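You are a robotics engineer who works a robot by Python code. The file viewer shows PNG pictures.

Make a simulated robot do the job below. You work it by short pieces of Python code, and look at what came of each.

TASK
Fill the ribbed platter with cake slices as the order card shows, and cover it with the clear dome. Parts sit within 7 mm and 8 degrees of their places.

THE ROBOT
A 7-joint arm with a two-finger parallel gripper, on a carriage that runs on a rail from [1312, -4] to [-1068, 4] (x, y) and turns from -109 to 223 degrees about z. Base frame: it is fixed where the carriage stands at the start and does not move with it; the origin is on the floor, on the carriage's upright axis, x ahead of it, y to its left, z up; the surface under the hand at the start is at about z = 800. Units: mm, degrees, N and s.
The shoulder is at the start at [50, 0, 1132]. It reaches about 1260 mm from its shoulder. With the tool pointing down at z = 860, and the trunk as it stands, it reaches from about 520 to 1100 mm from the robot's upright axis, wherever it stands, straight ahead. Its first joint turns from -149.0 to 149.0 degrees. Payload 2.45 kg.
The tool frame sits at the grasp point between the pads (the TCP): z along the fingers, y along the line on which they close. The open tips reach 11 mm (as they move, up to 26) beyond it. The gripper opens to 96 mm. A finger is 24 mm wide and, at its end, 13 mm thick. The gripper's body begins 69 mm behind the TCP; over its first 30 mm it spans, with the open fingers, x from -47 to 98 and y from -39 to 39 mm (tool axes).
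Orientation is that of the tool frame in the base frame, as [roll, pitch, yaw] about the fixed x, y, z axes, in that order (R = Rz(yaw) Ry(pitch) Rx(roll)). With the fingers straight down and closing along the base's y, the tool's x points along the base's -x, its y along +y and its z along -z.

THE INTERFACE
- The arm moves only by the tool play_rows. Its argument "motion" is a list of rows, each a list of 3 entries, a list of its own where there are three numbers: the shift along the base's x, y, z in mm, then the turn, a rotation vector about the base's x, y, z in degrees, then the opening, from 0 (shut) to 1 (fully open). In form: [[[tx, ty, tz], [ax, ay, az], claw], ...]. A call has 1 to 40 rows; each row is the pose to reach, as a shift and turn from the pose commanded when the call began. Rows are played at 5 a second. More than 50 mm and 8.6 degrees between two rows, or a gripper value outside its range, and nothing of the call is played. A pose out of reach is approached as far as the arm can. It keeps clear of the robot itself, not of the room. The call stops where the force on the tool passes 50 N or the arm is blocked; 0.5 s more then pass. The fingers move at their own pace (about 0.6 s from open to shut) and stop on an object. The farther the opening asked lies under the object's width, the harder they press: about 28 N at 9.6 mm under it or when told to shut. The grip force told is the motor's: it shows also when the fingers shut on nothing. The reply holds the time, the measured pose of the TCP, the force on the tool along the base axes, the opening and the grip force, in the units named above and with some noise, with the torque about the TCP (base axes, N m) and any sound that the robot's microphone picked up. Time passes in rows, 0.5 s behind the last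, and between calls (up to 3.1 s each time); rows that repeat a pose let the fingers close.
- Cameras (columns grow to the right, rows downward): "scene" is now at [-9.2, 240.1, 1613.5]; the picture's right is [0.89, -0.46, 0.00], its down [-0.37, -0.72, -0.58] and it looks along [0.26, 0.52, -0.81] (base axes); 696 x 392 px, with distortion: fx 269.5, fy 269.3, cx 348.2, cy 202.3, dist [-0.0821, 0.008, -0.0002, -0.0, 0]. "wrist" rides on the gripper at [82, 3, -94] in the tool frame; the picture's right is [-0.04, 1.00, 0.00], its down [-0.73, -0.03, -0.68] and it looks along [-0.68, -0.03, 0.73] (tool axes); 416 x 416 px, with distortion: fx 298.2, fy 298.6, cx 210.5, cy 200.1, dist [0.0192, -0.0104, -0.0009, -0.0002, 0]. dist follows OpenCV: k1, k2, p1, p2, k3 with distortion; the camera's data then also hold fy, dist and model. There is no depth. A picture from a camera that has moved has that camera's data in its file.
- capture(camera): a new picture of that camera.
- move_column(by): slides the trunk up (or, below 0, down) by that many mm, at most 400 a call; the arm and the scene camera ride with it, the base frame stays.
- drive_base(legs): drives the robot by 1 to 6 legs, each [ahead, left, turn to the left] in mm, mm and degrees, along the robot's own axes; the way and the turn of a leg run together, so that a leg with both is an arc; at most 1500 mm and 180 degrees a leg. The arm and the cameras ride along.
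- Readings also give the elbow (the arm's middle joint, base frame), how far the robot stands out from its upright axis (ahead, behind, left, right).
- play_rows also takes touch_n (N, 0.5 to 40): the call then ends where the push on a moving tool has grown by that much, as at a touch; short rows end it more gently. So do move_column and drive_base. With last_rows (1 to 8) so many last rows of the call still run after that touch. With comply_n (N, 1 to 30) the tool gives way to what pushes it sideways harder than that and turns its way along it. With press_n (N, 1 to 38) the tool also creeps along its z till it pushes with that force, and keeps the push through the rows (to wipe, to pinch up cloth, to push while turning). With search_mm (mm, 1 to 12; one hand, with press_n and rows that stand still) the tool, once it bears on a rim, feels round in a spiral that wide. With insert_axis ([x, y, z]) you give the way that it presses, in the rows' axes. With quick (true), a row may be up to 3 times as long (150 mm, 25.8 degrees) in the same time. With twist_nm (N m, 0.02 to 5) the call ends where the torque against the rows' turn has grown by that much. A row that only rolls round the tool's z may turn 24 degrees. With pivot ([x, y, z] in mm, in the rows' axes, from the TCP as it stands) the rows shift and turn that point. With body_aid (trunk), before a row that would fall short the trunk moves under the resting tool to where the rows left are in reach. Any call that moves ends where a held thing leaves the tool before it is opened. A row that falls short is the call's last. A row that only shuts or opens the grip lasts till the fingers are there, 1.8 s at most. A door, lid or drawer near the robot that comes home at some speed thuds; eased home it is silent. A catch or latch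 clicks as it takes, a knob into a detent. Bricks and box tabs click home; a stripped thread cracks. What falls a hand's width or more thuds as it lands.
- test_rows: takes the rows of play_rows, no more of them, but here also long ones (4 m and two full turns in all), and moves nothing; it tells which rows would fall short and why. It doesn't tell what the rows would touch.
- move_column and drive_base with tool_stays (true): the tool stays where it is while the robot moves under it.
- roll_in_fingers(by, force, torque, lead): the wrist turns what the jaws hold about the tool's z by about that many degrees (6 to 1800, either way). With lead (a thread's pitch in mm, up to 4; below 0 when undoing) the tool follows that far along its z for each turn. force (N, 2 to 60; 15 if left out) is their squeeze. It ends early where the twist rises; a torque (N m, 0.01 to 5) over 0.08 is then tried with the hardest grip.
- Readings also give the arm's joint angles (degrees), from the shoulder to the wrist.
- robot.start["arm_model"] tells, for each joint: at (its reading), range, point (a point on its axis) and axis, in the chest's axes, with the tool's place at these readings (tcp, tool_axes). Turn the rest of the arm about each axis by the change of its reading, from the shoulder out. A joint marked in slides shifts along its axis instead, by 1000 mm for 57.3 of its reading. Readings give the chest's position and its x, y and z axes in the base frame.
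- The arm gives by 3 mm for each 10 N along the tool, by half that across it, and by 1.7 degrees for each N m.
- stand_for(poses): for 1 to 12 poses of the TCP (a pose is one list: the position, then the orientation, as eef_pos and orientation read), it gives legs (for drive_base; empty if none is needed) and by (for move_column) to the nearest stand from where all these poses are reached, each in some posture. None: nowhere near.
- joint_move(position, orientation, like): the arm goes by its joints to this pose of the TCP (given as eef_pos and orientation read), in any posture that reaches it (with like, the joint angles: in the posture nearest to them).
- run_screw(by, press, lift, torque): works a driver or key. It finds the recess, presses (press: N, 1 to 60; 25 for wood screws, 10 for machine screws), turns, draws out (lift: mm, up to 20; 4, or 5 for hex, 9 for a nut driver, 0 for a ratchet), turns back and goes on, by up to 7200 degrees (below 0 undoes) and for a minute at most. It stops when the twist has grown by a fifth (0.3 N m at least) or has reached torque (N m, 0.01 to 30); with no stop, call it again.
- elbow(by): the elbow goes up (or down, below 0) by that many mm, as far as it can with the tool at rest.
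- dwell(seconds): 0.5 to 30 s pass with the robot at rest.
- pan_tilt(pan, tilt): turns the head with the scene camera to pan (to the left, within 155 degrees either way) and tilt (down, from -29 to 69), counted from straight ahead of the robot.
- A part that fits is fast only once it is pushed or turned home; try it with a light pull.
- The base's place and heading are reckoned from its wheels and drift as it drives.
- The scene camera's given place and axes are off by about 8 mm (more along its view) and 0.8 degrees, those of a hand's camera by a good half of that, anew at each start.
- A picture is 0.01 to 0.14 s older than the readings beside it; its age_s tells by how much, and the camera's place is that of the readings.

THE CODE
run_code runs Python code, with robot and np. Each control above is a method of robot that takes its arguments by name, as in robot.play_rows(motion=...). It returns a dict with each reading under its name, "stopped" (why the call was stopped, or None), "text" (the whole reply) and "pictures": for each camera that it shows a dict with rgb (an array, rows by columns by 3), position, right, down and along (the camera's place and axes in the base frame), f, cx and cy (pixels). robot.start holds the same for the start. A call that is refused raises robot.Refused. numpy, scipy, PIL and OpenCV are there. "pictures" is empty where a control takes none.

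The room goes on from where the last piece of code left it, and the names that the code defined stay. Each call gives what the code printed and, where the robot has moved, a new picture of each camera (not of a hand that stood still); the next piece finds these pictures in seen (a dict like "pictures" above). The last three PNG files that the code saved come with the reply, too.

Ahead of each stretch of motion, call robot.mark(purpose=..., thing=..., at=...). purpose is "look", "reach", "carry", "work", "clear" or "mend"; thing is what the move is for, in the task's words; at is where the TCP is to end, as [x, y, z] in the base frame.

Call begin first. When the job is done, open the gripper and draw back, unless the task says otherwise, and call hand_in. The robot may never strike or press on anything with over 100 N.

Request:
begin()

```text
The code runs in /workdir/runs/start0.
time: 0.0
eef_pos: [199.4, 628.2, 1057.4]
orientation: [-179.9, -0.1, 180.0]
wrist_force: [-0.2, -1.3, -0.7]
moment: [0.04, -0.03, 0.02]
grip_width: 95.8
grasp_force: 0.0
joint angles: [-76.7, 102.4, 5.8, 5.8, 0.0, -102.4, 76.7]
elbow: [174.5, 531.4, 1254.9]
trunk travel left (down, up): [-637.0, 73.0]
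robot x, y, heading: [0.1, 1.9, 0.1]
stands out: [1522.0, 1279.0, 698.0, 218.0]
chest position: [0.1, 0.3, 1132.0]
chest axes: [[1.0, 0.0, 0.0], [0.0, 1.0, 0.0], [0.0, 0.0, 1.0]]
head pan, tilt: [62.9, 54.5]
at 0 s; pictures: scene, wrist
```

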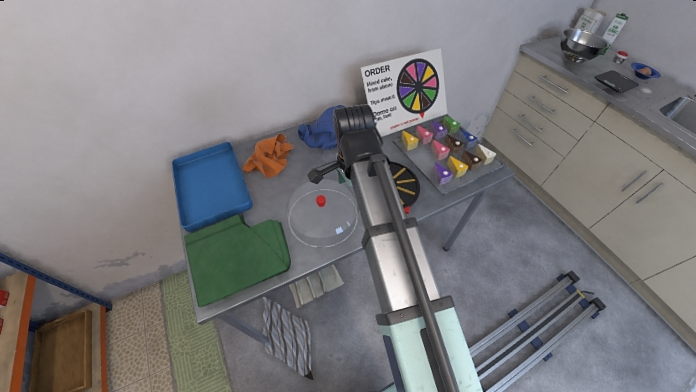

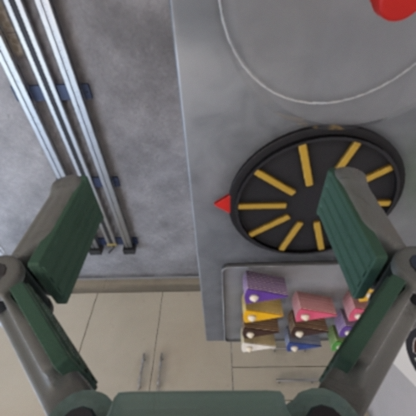

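```python
import cv2, json
from PIL import Image
s=robot.start
print(s.keys())
print(s['arm_model'])
for k,p in s['pictures'].items():
    print(k,{a:b for a,b in p.items() if a!='rgb'})
def save(img,name,box=None,sc=1):
    im=Image.fromarray(img)
    if box: im=im.crop(box)
    im=im.resize((int(im.width*sc),int(im.height*sc)),Image.BICUBIC)
    im.save(name)
sc0=s['pictures']['scene']; wr0=s['pictures']['wrist']
save(sc0['rgb'],'a.png',(350,40,460,145),9)
save(sc0['rgb'],'b.png',(370,105,520,225),7)
save(wr0['rgb'],'c.png',None,2.5)
```

```text
dict_keys(['stopped', 'text', 'time', 'eef_pos', 'orientation', 'wrist_force', 'moment', 'grip_width', 'grasp_force', 'joint angles', 'elbow', 'trunk travel left (down, up)', 'robot x, y, heading', 'stands out', 'chest position', 'chest axes', 'head pan, tilt', 'pictures', 'arm_model'])
{'at': [-76.66, 102.36, 5.78, 5.78, -0.01, -102.36, 76.65], 'range': [[-147.0, 147.0], [38.0, 138.0], [0.0, 17.0], [0.0, 17.0], [-164.0, 164.0], [-115.0, 115.0], [-172.0, 172.0]], 'point': [[50.0, 0.0, -130.0], [50.0, 0.0, 0.0], [149.4, 419.0, 94.3], [176.6, 533.8, 120.2], [176.6, 533.8, 120.2], [199.2, 628.8, 141.6], [199.2, 628.8, 76.6]], 'axis': [[0.0, 0.0, -1.0], [0.973, -0.2308, 0.0], [0.2255, 0.9505, 0.214], [0.2255, 0.9505, 0.214], [0.2255, 0.9505, 0.214], [0.973, -0.2308, 0.0001], [0.0001, 0.0, -1.0]], 'slides': [False, False, True, True, False, False, False], 'tcp': [199.2, 628.8, -75.0], 'tool_axes': [[-1.0, 0.0, -0.0001], [0.0, 1.0, 0.0], [0.0001, 0.0, -1.0]]}
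scene {'position': array([  -9.2,  240.1, 1613.5]), 'right': array([ 0.8903, -0.4554,  0.    ]), 'down': array([-0.3705, -0.7244, -0.5814]), 'along': array([ 0.2648,  0.5176, -0.8136]), 'f': 269.5, 'cx': 348.2, 'cy': 202.3, 'fy': 269.3, 'dist': array([-0.0821,  0.008 , -0.0002, -0.    ,  0.    ]), 'model': 'radial', 'age_s': 0.051}
wrist {'position': array([ 117.4,  632.3, 1150.9]), 'right': array([0.0394, 0.9992, 0.001 ]), 'down': array([ 0.7332, -0.0296,  0.6793]), 'along': array([ 0.6789, -0.026 , -0.7338]), 'f': 298.2, 'cx': 210.5, 'cy': 200.1, 'fy': 298.6, 'dist': array([ 0.0192, -0.0104, -0.0009, -0.0002,  0.    ]), 'model': 'radial', 'age_s': 0.047}
at 0 s; pictures: a.png, b.png, c.png
```

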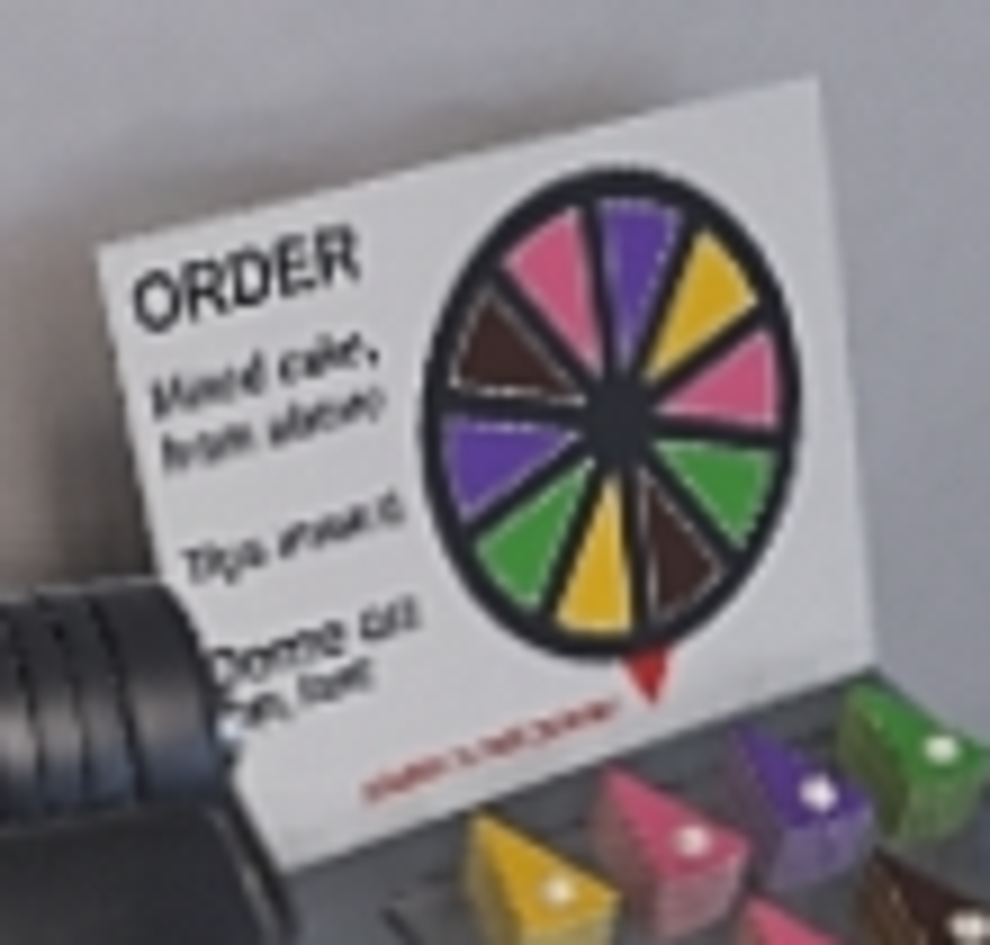

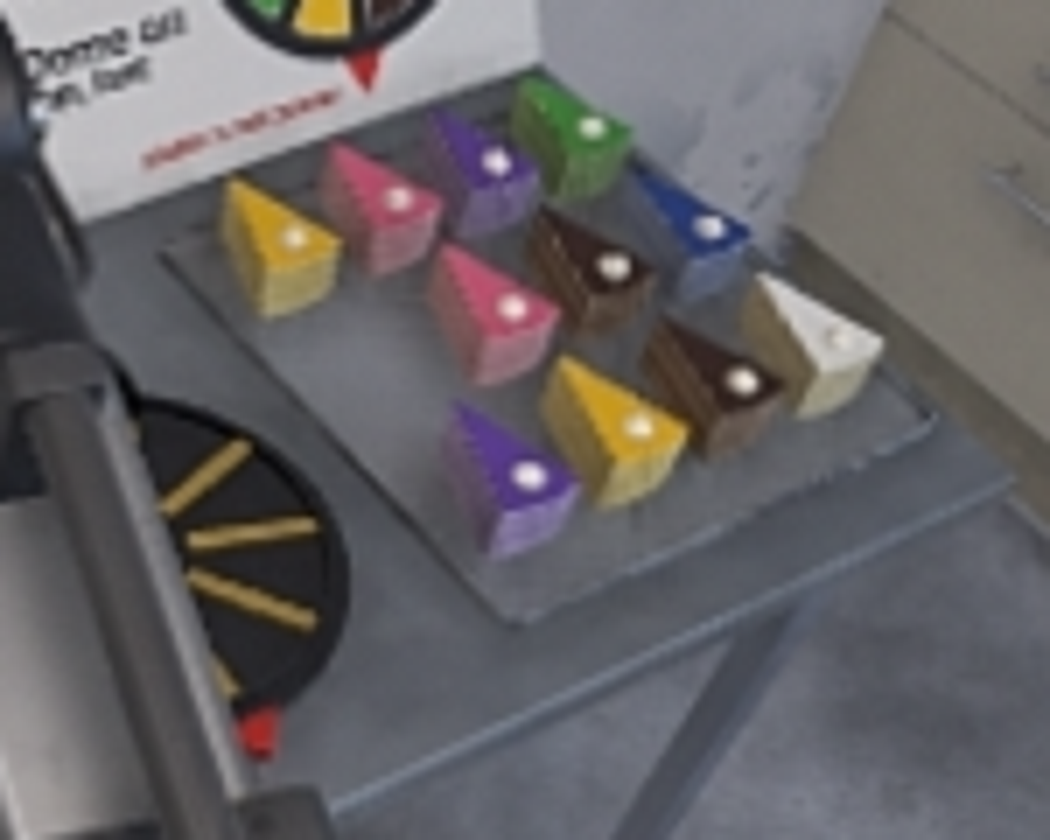

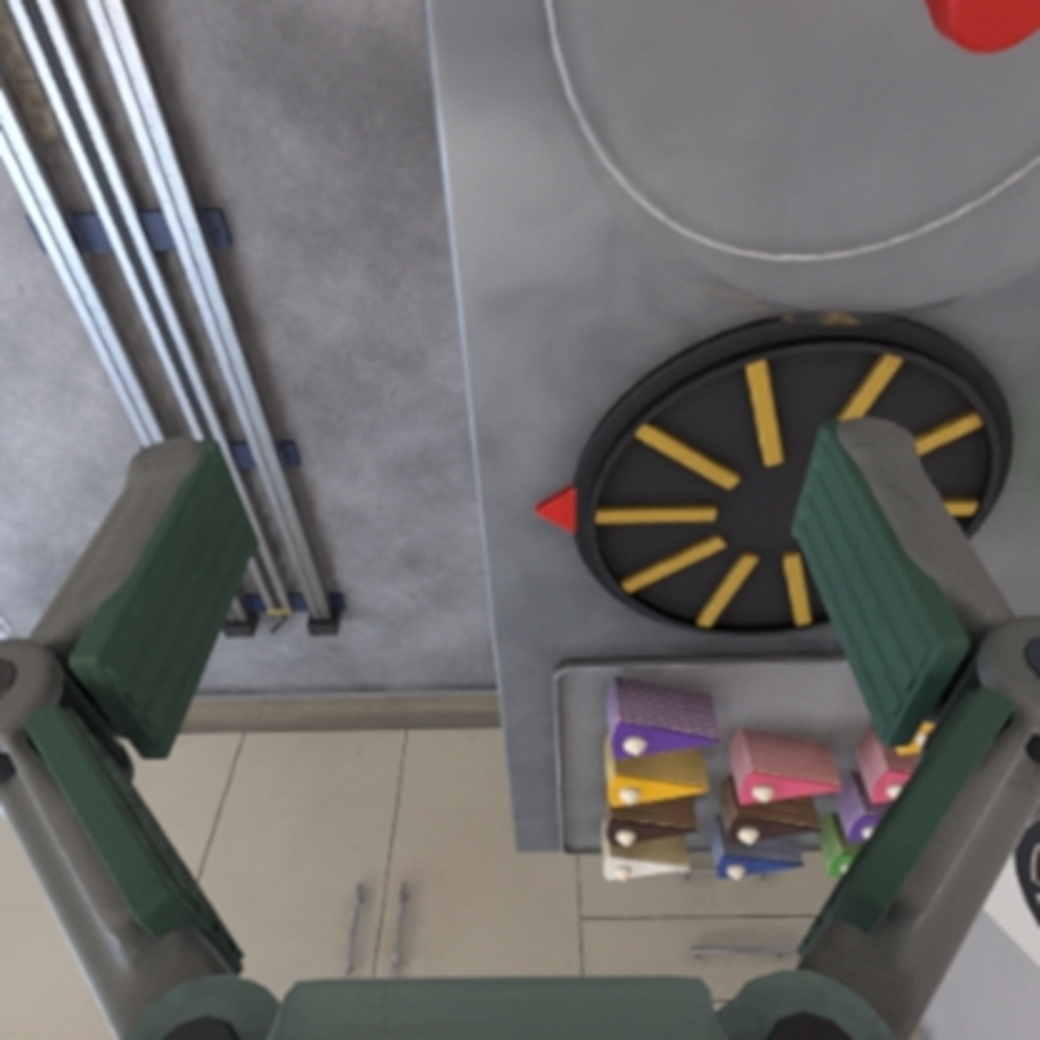

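```python
def cap(cam,n=1):
    ims=[]
    for i in range(n):
        r=robot.capture(camera=cam)
        p=r['pictures'][cam]
        ims.append(p['rgb'].astype(float))
    p=dict(p); p['rgb']=np.clip(np.mean(ims,0)+0.5,0,255).astype(np.uint8)
    p['reading']={k:v for k,v in r.items() if k not in('pictures',)}
    return p
sc0=cap('scene',6); wr0=cap('wrist',4)
print(sc0['reading']['text'])
print({a:b for a,b in wr0.items() if a not in('rgb','reading')})
save(sc0['rgb'],'a.png',(160,30,530,330),3.5)
save(sc0['rgb'],'b.png',(280,120,430,260),7)
save(sc0['rgb'],'c.png',(355,45,455,140),10)
```

```text
taken
{'position': array([ 117.4,  632.3, 1150.9]), 'right': array([0.0394, 0.9992, 0.001 ]), 'down': array([ 0.7332, -0.0296,  0.6793]), 'along': array([ 0.6789, -0.026 , -0.7338]), 'f': 298.2, 'cx': 210.5, 'cy': 200.1, 'fy': 298.6, 'dist': array([ 0.0192, -0.0104, -0.0009, -0.0002,  0.    ]), 'model': 'radial', 'age_s': 0.047}
at 0 s; pictures: a.png, b.png, c.png
```

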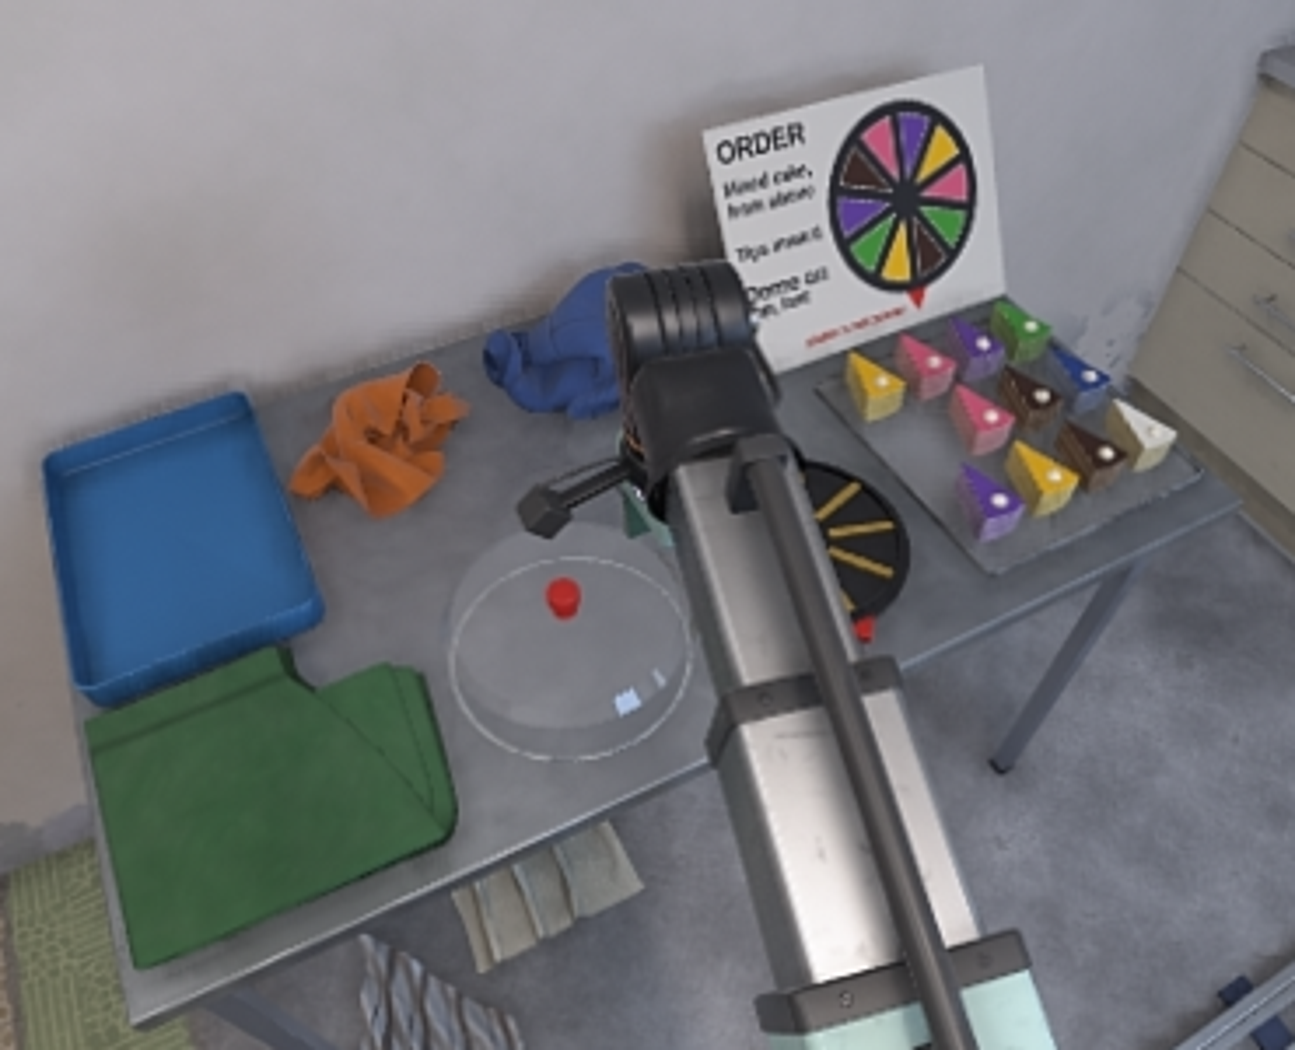

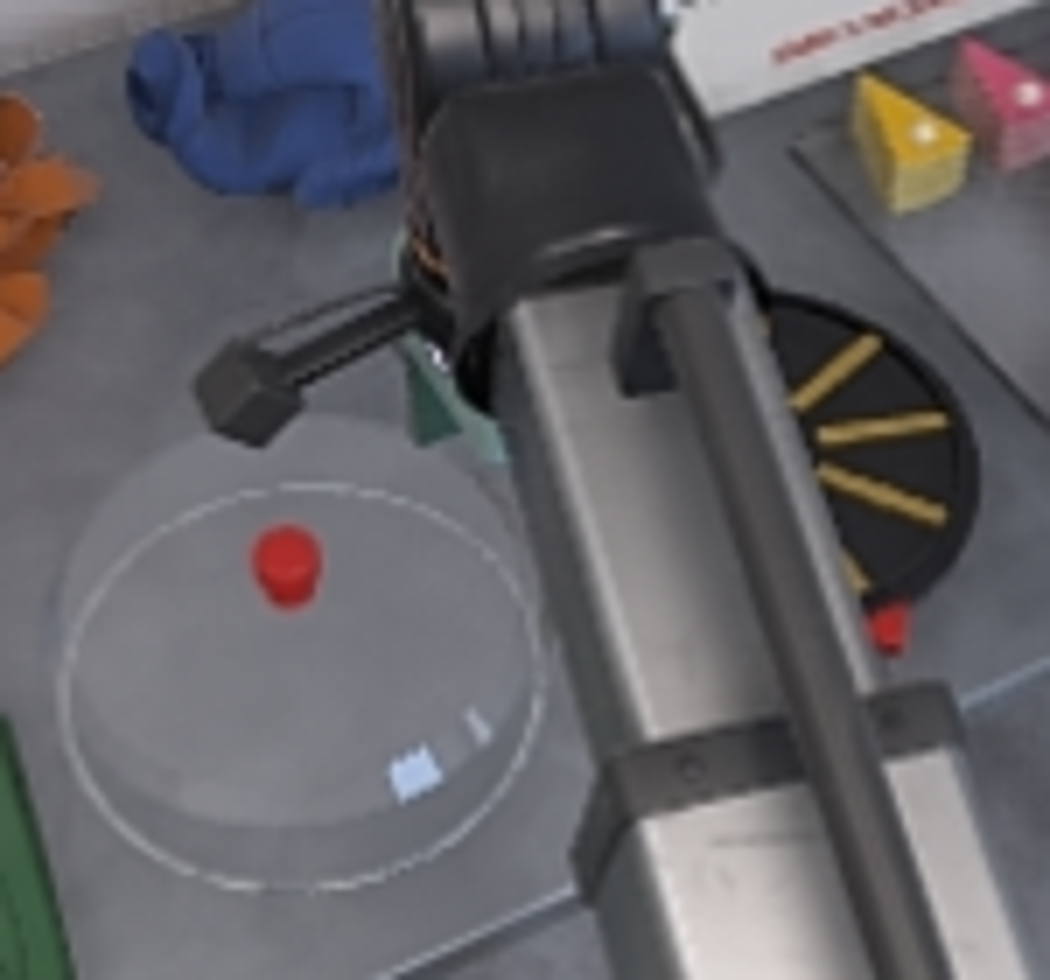

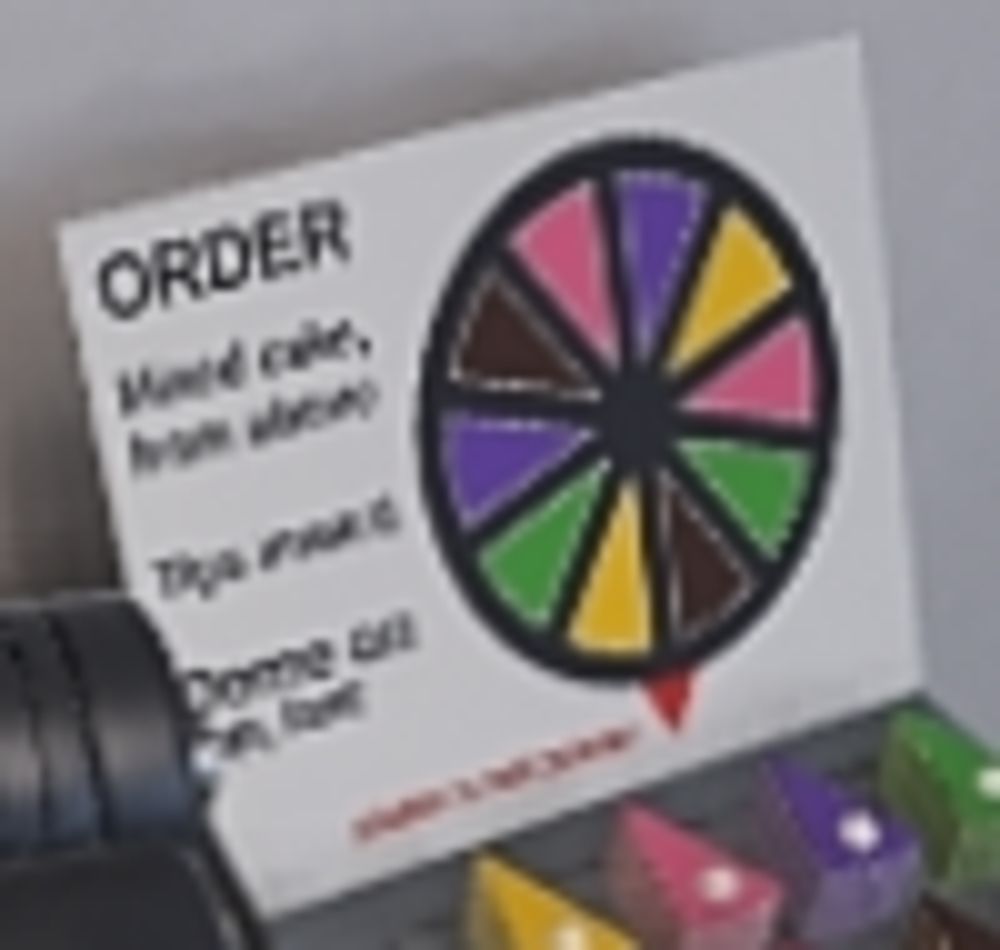

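```python
from scipy.spatial.transform import Rotation as Rot
from scipy.optimize import least_squares
def K(p): return np.array([[p['f'],0,p['cx']],[0,p.get('fy',p['f']),p['cy']],[0,0,1.]])
def Rc(p):
    M=np.array([p['right'],p['down'],p['along']],float); U,_,V=np.linalg.svd(M); return U@V
def proj(p,X):
    X=np.asarray(X,float).reshape(-1,3)
    c=(X-p['position'])@Rc(p).T
    x=c[:,0]/c[:,2]; y=c[:,1]/c[:,2]; k1,k2,p1,p2,k3=p['dist']; r2=x*x+y*y
    d=1+k1*r2+k2*r2*r2+k3*r2**3
    xd=x*d+2*p1*x*y+p2*(r2+2*x*x); yd=y*d+p1*(r2+2*y*y)+2*p2*x*y
    return np.stack([p['f']*xd+p['cx'],p['fy']*yd+p['cy']],1)
def ray(p,uv):
    uv=np.asarray(uv,float).reshape(-1,1,2)
    n=cv2.undistortPointsIter(uv,K(p),np.array(p['dist'],float),None,None,(3,50,1e-9)).reshape(-1,2)
    d=np.c_[n,np.ones(len(n))]@Rc(p)
    return d/np.linalg.norm(d,axis=1)[:,None]
def onz(p,uv,z):
    d=ray(p,uv); t=(z-p['position'][2])/d[:,2]
    return p['position']+d*t[:,None]
def tri(obs):
    A=np.zeros((3,3));b=np.zeros(3)
    for p,uv in obs:
        d=ray(p,uv)[0]; M=np.eye(3)-np.outer(d,d); A+=M; b+=M@p['position']
    X=np.linalg.solve(A,b)
    return X,[np.round(proj(p,X)[0]-uv,1) for p,uv in obs]
def ortho(p,x0,x1,y0,y1,z,s=2,grid=50,name=None):
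    xs=np.arange(x0,x1,1/s); ys=np.arange(y1,y0,-1/s)
    X,Y=np.meshgrid(xs,ys); P=np.stack([X.ravel(),Y.ravel(),np.full(X.size,z)],1)
    uv=proj(p,P).astype(np.float32)
    c=(P-p['position'])@Rc(p).T
    uv[(c[:,2]<=0)|(np.hypot(c[:,0],c[:,1])>2.2*c[:,2])]=-10
    uv=uv.reshape(X.shape+(2,))
    im=cv2.remap(p['rgb'],uv[...,0],uv[...,1],cv2.INTER_CUBIC)
    if grid:
        for x in range(int(np.ceil(x0/grid))*grid,int(x1),grid):
            cv2.putText(im,str(x),(int((x-x0)*s)+2,12),0,0.4,(0,255,255),1)
            for y in range(int(np.ceil(y0/grid))*grid,int(y1),grid):
                cv2.drawMarker(im,(int((x-x0)*s),int((y1-y)*s)),(0,255,255),0,7,1)
        for y in range(int(np.ceil(y0/grid))*grid,int(y1),grid):
            cv2.putText(im,str(y),(0,int((y1-y)*s)),0,0.4,(0,255,255),1)
    if name: Image.fromarray(im).save(name)
    return im
np.set_printoptions(precision=1,suppress=True,linewidth=150)
def sb(x,y): return ((x+.5)/7+370-.5,(y+.5)/7+105-.5)
def wc(x,y): return ((x+.5)/2.5-.5,(y+.5)/2.5-.5)
for n,a,b in [('purple dot',(528,475),(634,745)),('yellow',(640,427),(630,795)),('brown',(743,381),(625,836)),('pink',(513,308),(763,793)),('brown2',(615,267),(748,833)),('blue',(709,227),(736,871)),('purple tip',(460,401),(718,742)),('pink tip',(447,243),(840,791)),('pointer',(266,752),(537,511)),('rib1',(314,622),(626,587)),('rib2',(315,524),(704,625)),('rib3',(248,446),(803,624)),('tray',(515,628),(558,664))]:
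    print(n,tri([(sc0,sb(*a)),(wr0,wc(*b))]))
ortho(sc0,-100,800,400,1050,800,1.3,100,'a.png')
ortho(wr0,150,480,450,780,812,3,50,'b.png')
```

```text
purple dot (array([633.3, 686.6, 858.3]), [array([-0.1, -2.2]), array([-3.4, -3.2])])
yellow (array([715. , 687.5, 857.4]), [array([-0.2, -2.3]), array([-3.4, -3.1])])
brown (array([793.3, 687.6, 857.9]), [array([-0.2, -2.1]), array([-3. , -2.7])])
pink (array([705.1, 792.5, 863. ]), [array([-0.5, -2.2]), array([-4.1, -2.9])])
brown2 (array([786.8, 794.6, 860.1]), [array([-0.5, -2. ]), array([-3.5, -2.6])])
blue (array([861.2, 794.2, 863.8]), [array([-0.5, -2. ]), array([-3.3, -2.5])])
purple tip (array([635.1, 749.5, 856.7]), [array([-0.3, -2.1]), array([-3.8, -3. ])])
pink tip (array([702.4, 853. , 864.6]), [array([-0.7, -1.9]), array([-4.1, -2.5])])
pointer (array([428.9, 621.8, 812.7]), [array([ 0.8, -2.3]), array([-3.1, -4.7])])
rib1 (array([495. , 677.7, 819.8]), [array([ 0.3, -2.4]), array([-3.7, -4.1])])
rib2 (array([530.8, 731.6, 825.7]), [array([-0.1, -2.4]), array([-4.3, -3.8])])
rib3 (array([526.7, 795.4, 830.4]), [array([-0.4, -2.5]), array([-5.4, -3.6])])
tray (array([600.5, 631.6, 805.8]), [array([ 0.3, -2.4]), array([-3.2, -3.6])])
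at 0 s; pictures: a.png, b.png
```

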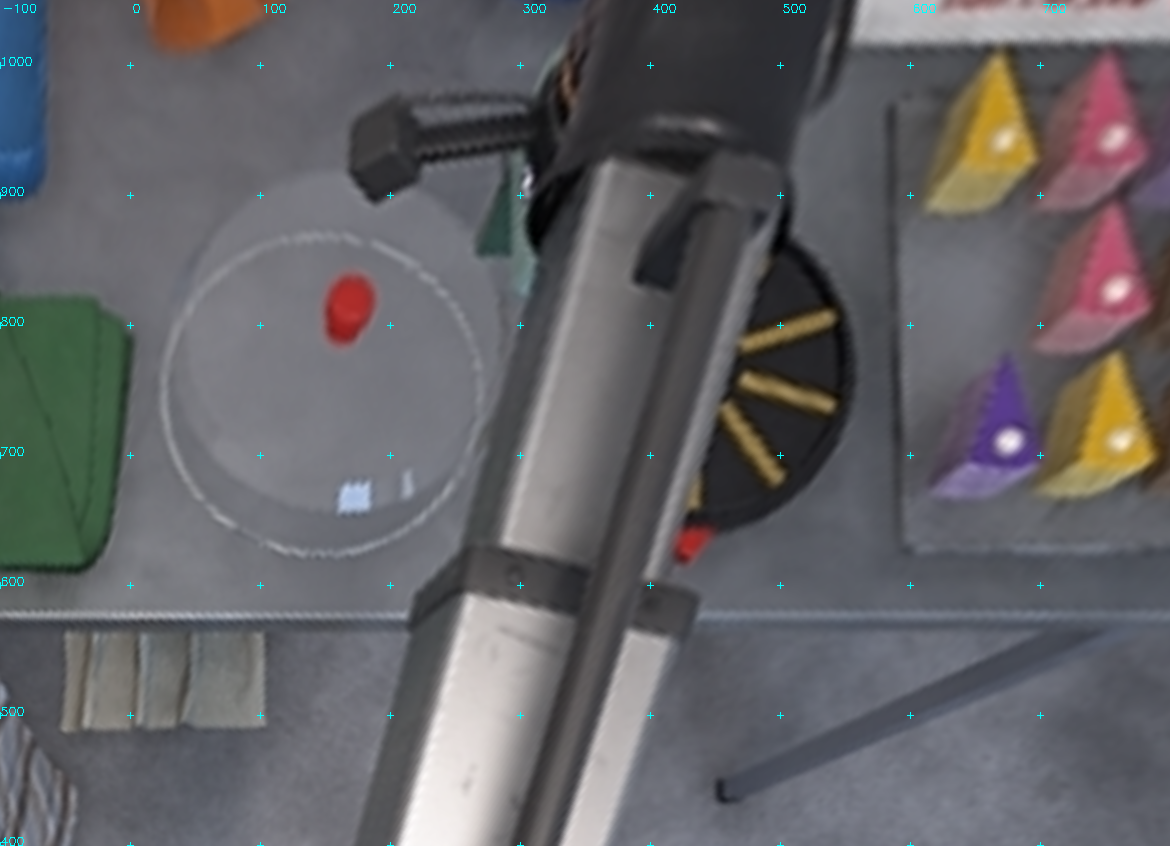

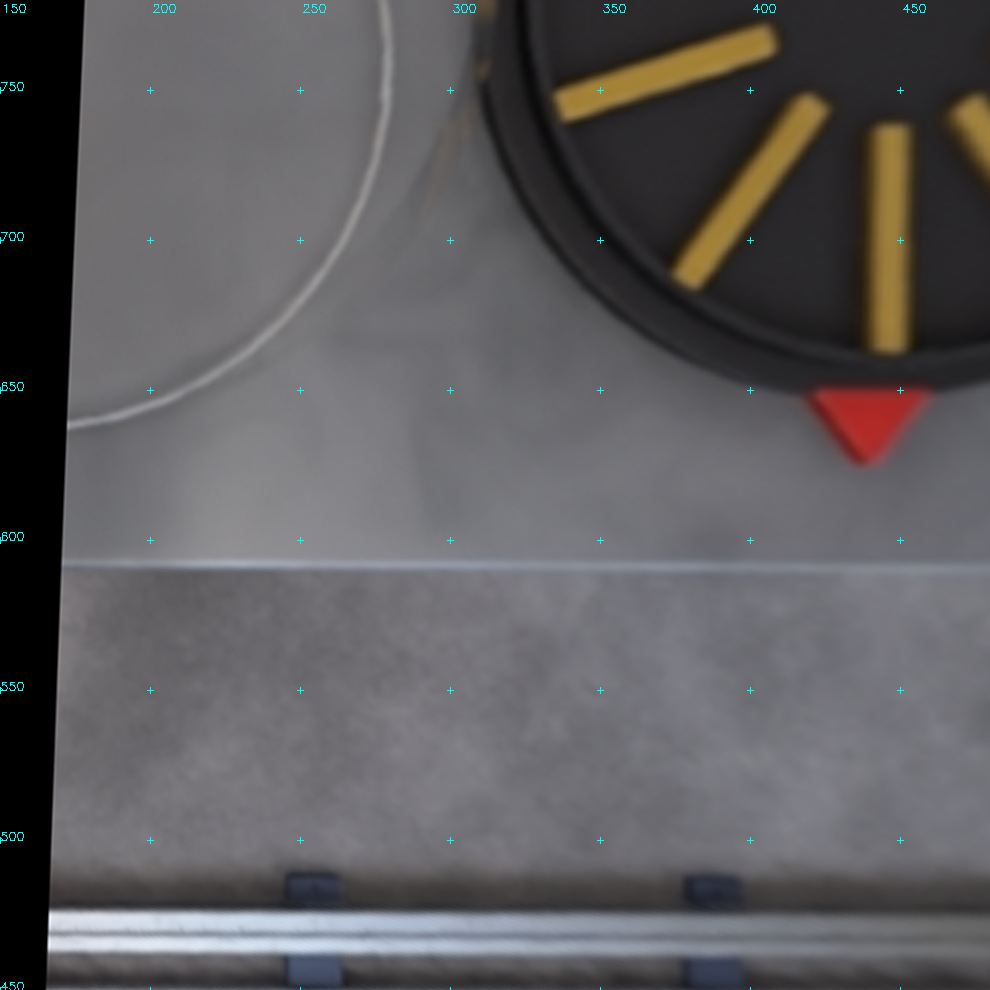

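```python
robot.mark(purpose="reach",thing="cake slices on the tray",at=[650,628,1057])
r=robot.drive_base(legs=[[450,0,0]])
print(r['text'])
last=r
sc1=cap('scene',3); wr1=cap('wrist',3)
print(wr1['reading'])
save(sc1['rgb'],'a.png',(130,60,450,280),4)
save(wr1['rgb'],'b.png',None,2.5)
```

```text
time: 2.9
eef_pos: [651.8, 625.1, 1057.9]
orientation: [179.9, 0.0, 179.6]
wrist_force: [0.1, 0.6, 0.3]
moment: [-0.02, 0.01, 0.03]
grip_width: 95.8
grasp_force: 0.1
joint angles: [-76.7, 102.4, 5.8, 5.8, 0.0, -102.4, 76.7]
elbow: [628.5, 529.7, 1253.4]
trunk travel left (down, up): [-637.0, 73.0]
robot x, y, heading: [450.4, -4.0, -0.3]
stands out: [1073.0, 1728.0, 698.0, 218.0]
chest position: [449.7, -1.4, 1132.1]
chest axes: [[1.0, -0.0057, -0.0001], [0.0057, 1.0, 0.0], [0.0001, 0.0, 1.0]]
head pan, tilt: [62.9, 54.5]
{'stopped': None, 'text': 'taken', 'taken': ''}
at 3 s; pictures: scene, wrist, a.png, b.png
```

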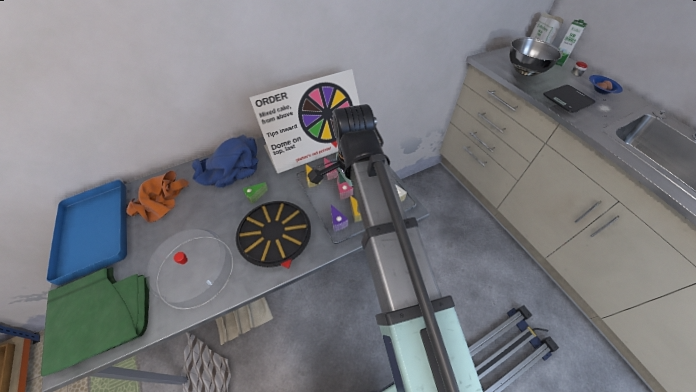

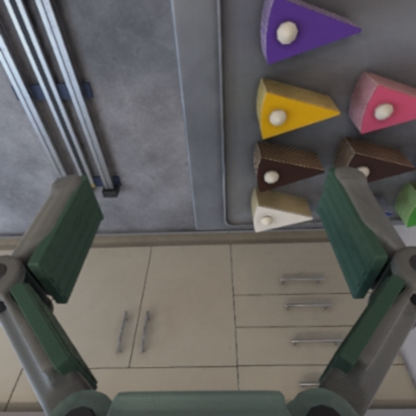

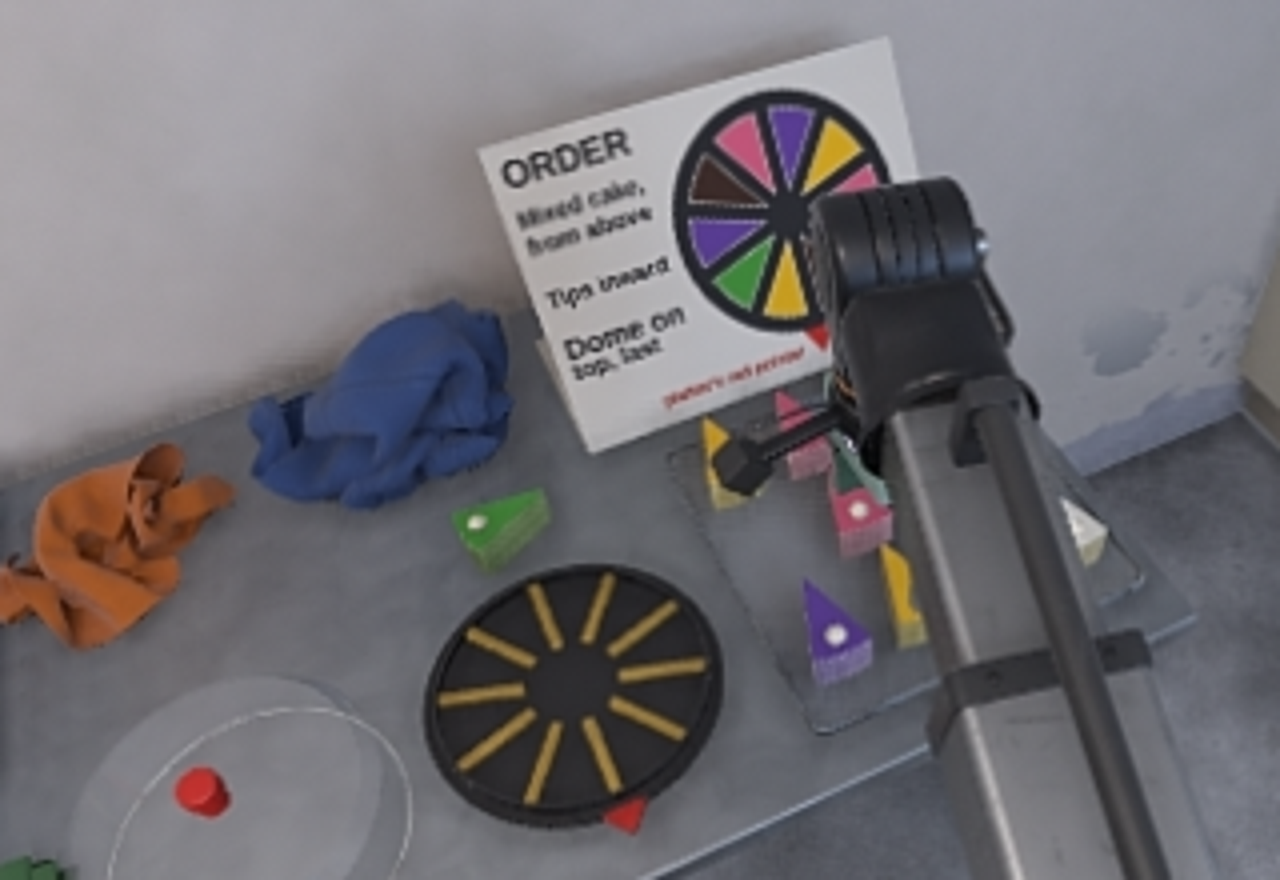

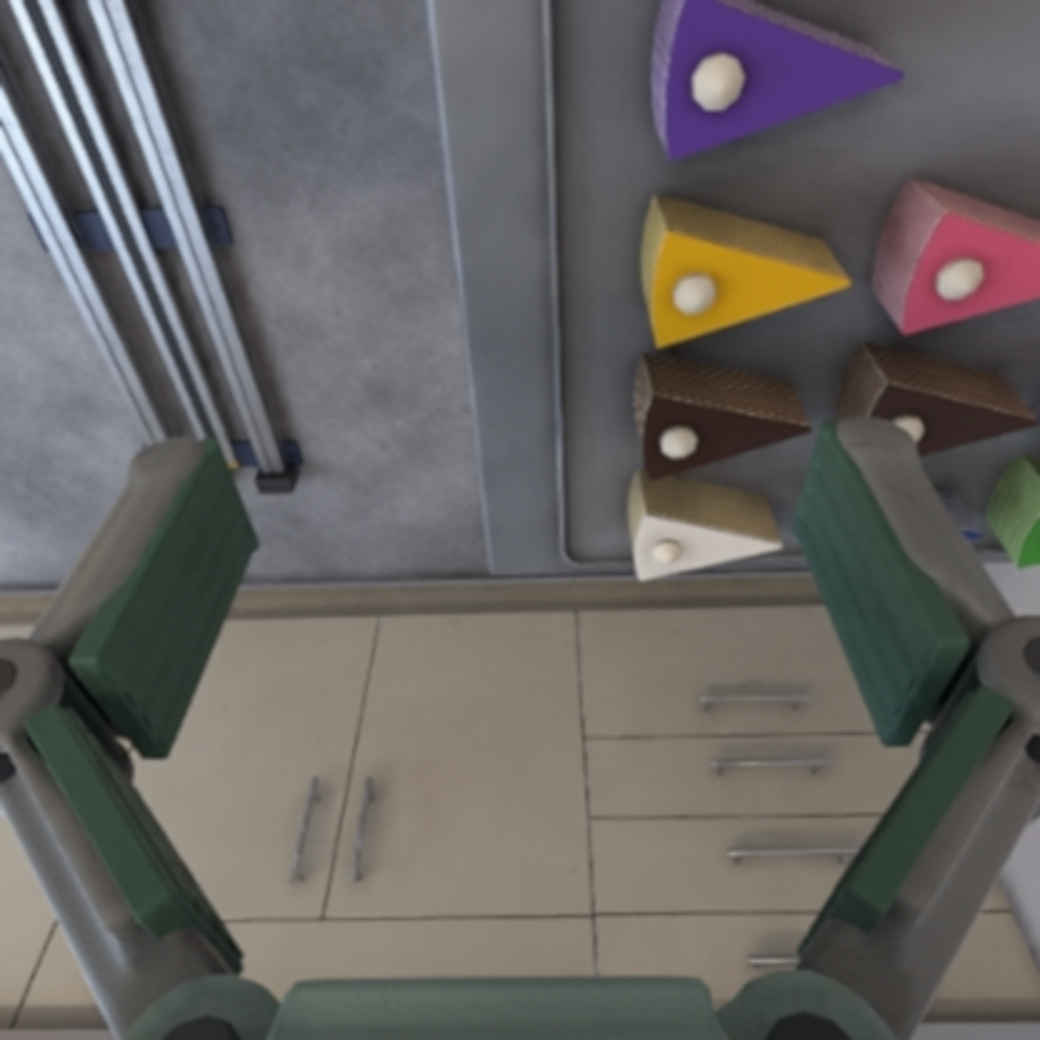

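```python
src=np.float32([[58,223],[858,35],[921,694],[270,918]])
src=(src+.5)/10+np.float32([355,45])-.5
H=cv2.getPerspectiveTransform(src.astype(np.float32),np.float32([[0,0],[900,0],[900,640],[0,640]]))
Image.fromarray(cv2.warpPerspective(sc0['rgb'],H,(900,640),flags=cv2.INTER_CUBIC)).save('a.png')
ortho(sc1,280,720,600,1060,820,2.5,50,'b.png')
ortho(wr1,580,900,620,900,850,3.5,50,'c.png')
for n,a,b in [('purple dot',(718,82),(634,745)),('yellow',(694,294),(630,795)),('brown',(678,442),(625,836)),('pink',(960,279),(763,793)),('purple tip',(904,75),(718,742)),('yel tip',(851,283),(708,790))]:
    print(n,tri([(wr1,wc(*a)),(wr0,wc(*b))]))
print({a:b for a,b in wr1.items() if a not in('rgb','reading')})
```

```text
purple dot (array([645.7, 694. , 858.2]), [array([-0.2, -0. ]), array([0.1, 0. ])])
yellow (array([725.8, 694.7, 858.9]), [array([0.3, 0. ]), array([-0.1, -0. ])])
brown (array([805.3, 694.8, 859. ]), [array([-0.1, -0. ]), array([0.1, 0. ])])
pink (array([724.2, 804.3, 859.8]), [array([0.5, 0.1]), array([-0.2, -0.1])])
purple tip (array([647.2, 758.8, 856.5]), [array([-0.8, -0. ]), array([0.3, 0.1])])
yel tip (array([725.4, 760.5, 856.2]), [array([-0.2, -0. ]), array([0.1, 0. ])])
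{'position': array([ 571.5,  630.3, 1151.3]), 'right': array([0., 1., 0.]), 'down': array([ 0.7, -0. ,  0.7]), 'along': array([ 0.7, -0. , -0.7]), 'f': 298.2, 'cx': 210.5, 'cy': 200.1, 'fy': 298.6, 'dist': array([ 0., -0., -0., -0.,  0.]), 'model': 'radial', 'age_s': 0.041}
at 3 s; pictures: a.png, b.png, c.png
```

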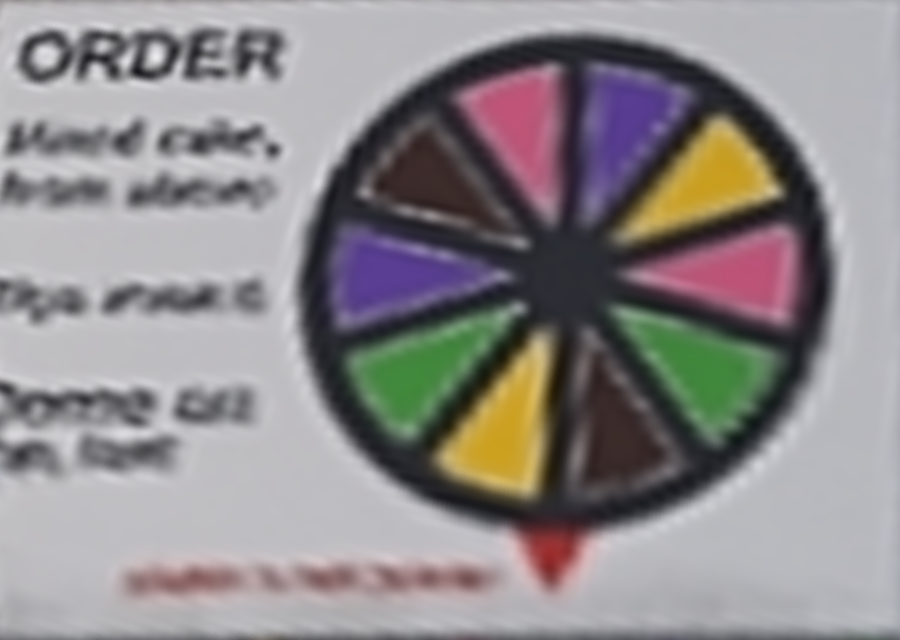

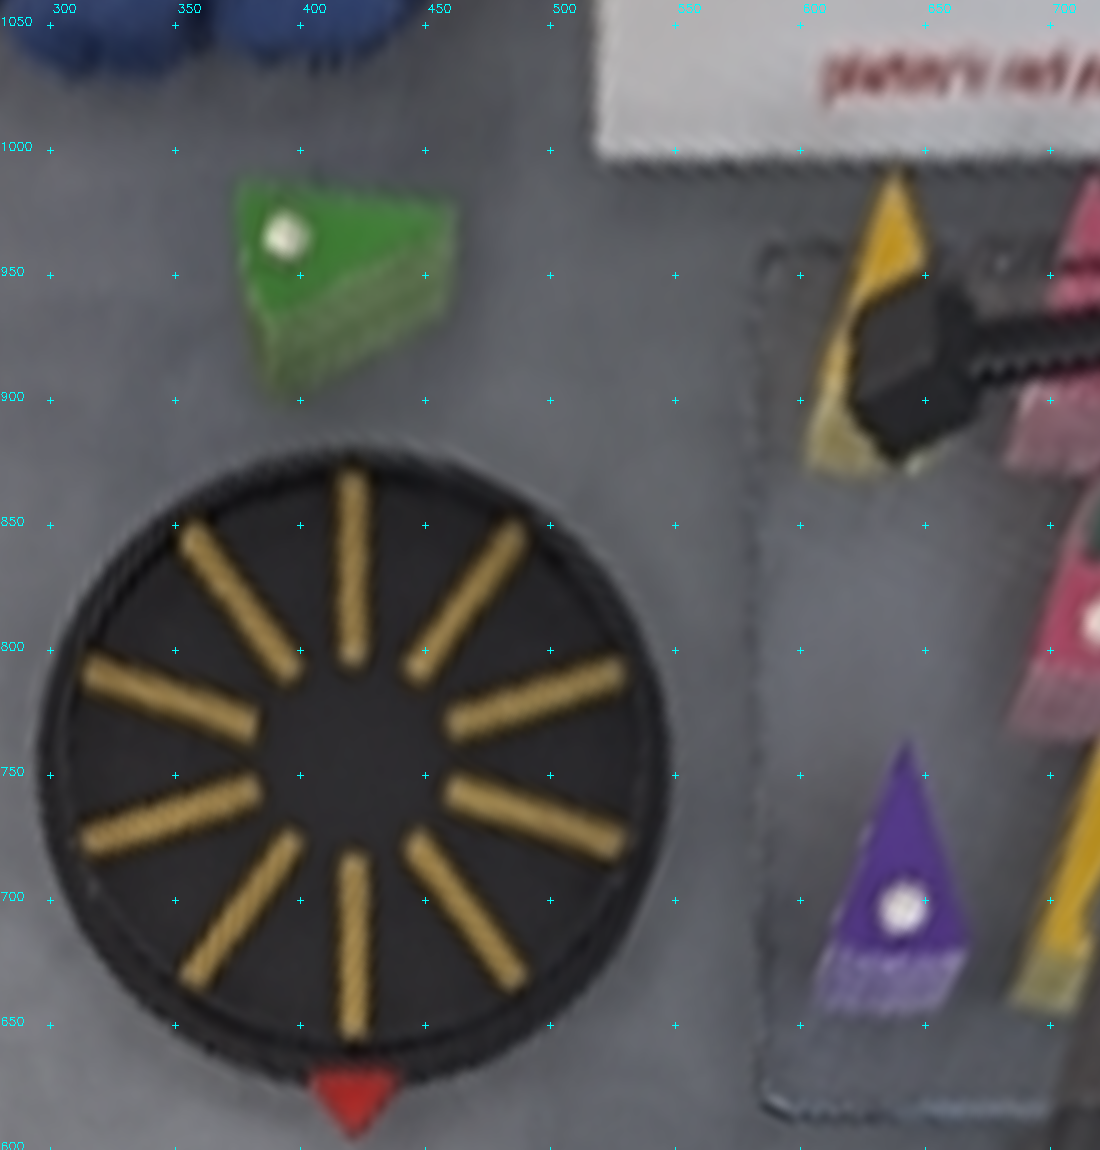

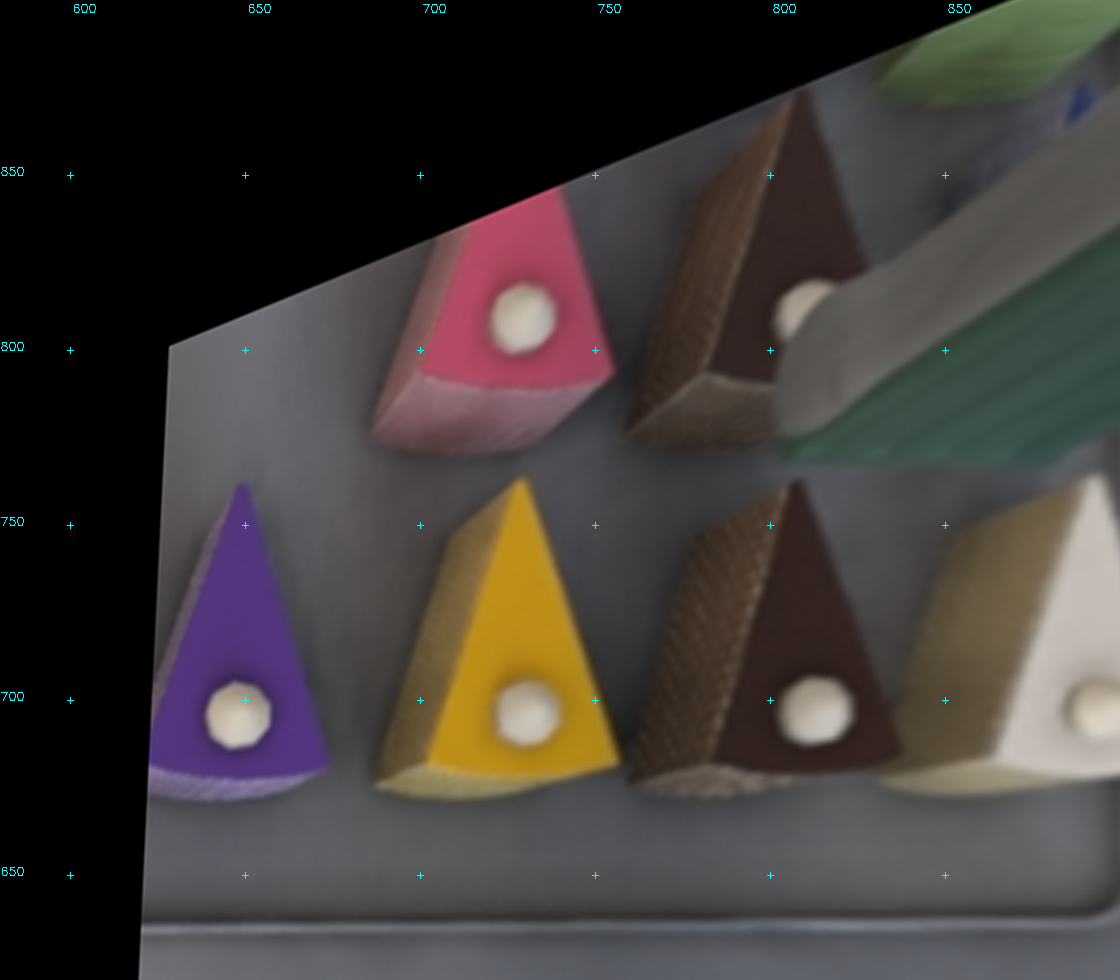

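```python
Rt0=np.array(s['arm_model']['tool_axes']).T
t0=np.array(s['arm_model']['tcp'])+[0,0,1132]
R_tc=Rt0.T@Rc(wr0).T; t_tc=Rt0.T@(wr0['position']-t0)
print(t_tc)
def toolpose(p):
    Rt=Rc(p).T@R_tc.T
    return Rt,p['position']-Rt@t_tc
print(toolpose(wr1)[1],Rot.from_matrix(toolpose(wr1)[0]).as_euler('xyz',degrees=True))
avg=((wr0['rgb'].astype(float)+wr1['rgb'])/2)
g=(255*(avg/255)**0.6).astype(np.uint8)
def zoom(img,box,sc,name=None,step=10,pts=None):
    x0,y0,x1,y1=box
    im=cv2.resize(img[y0:y1,x0:x1],None,fx=sc,fy=sc,interpolation=cv2.INTER_CUBIC)
    if step:
        for x in range((x0//step+1)*step,x1,step):
            cv2.putText(im,str(x),(int((x-x0+.5)*sc)-10,12),0,0.4,(255,255,0),1)
            for y in range((y0//step+1)*step,y1,step):
                cv2.circle(im,(int((x-x0+.5)*sc),int((y-y0+.5)*sc)),1,(255,255,0),-1)
        for y in range((y0//step+1)*step,y1,step):
            cv2.putText(im,str(y),(0,int((y-y0+.5)*sc)+4),0,0.4,(255,255,0),1)
    if pts is not None:
        for u,v in pts:
            if abs(u)<2000 and abs(v)<2000: cv2.circle(im,(int((u-x0+.5)*sc),int((v-y0+.5)*sc)),1,(0,255,255),-1)
    if name: Image.fromarray(im).save(name)
    return im
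zoom(g,(10,165,120,315),7,'a.png'); zoom(g,(300,160,410,310),7,'b.png')
zoom((255*(wr0['rgb']/255)**0.6).astype(np.uint8),(205,110,416,270),6,'c.png')
```

```text
[ 81.8   3.5 -93.9]
[ 653.3  626.2 1057.4] [-180.    -0.   179.6]
at 3 s; pictures: a.png, b.png, c.png
```

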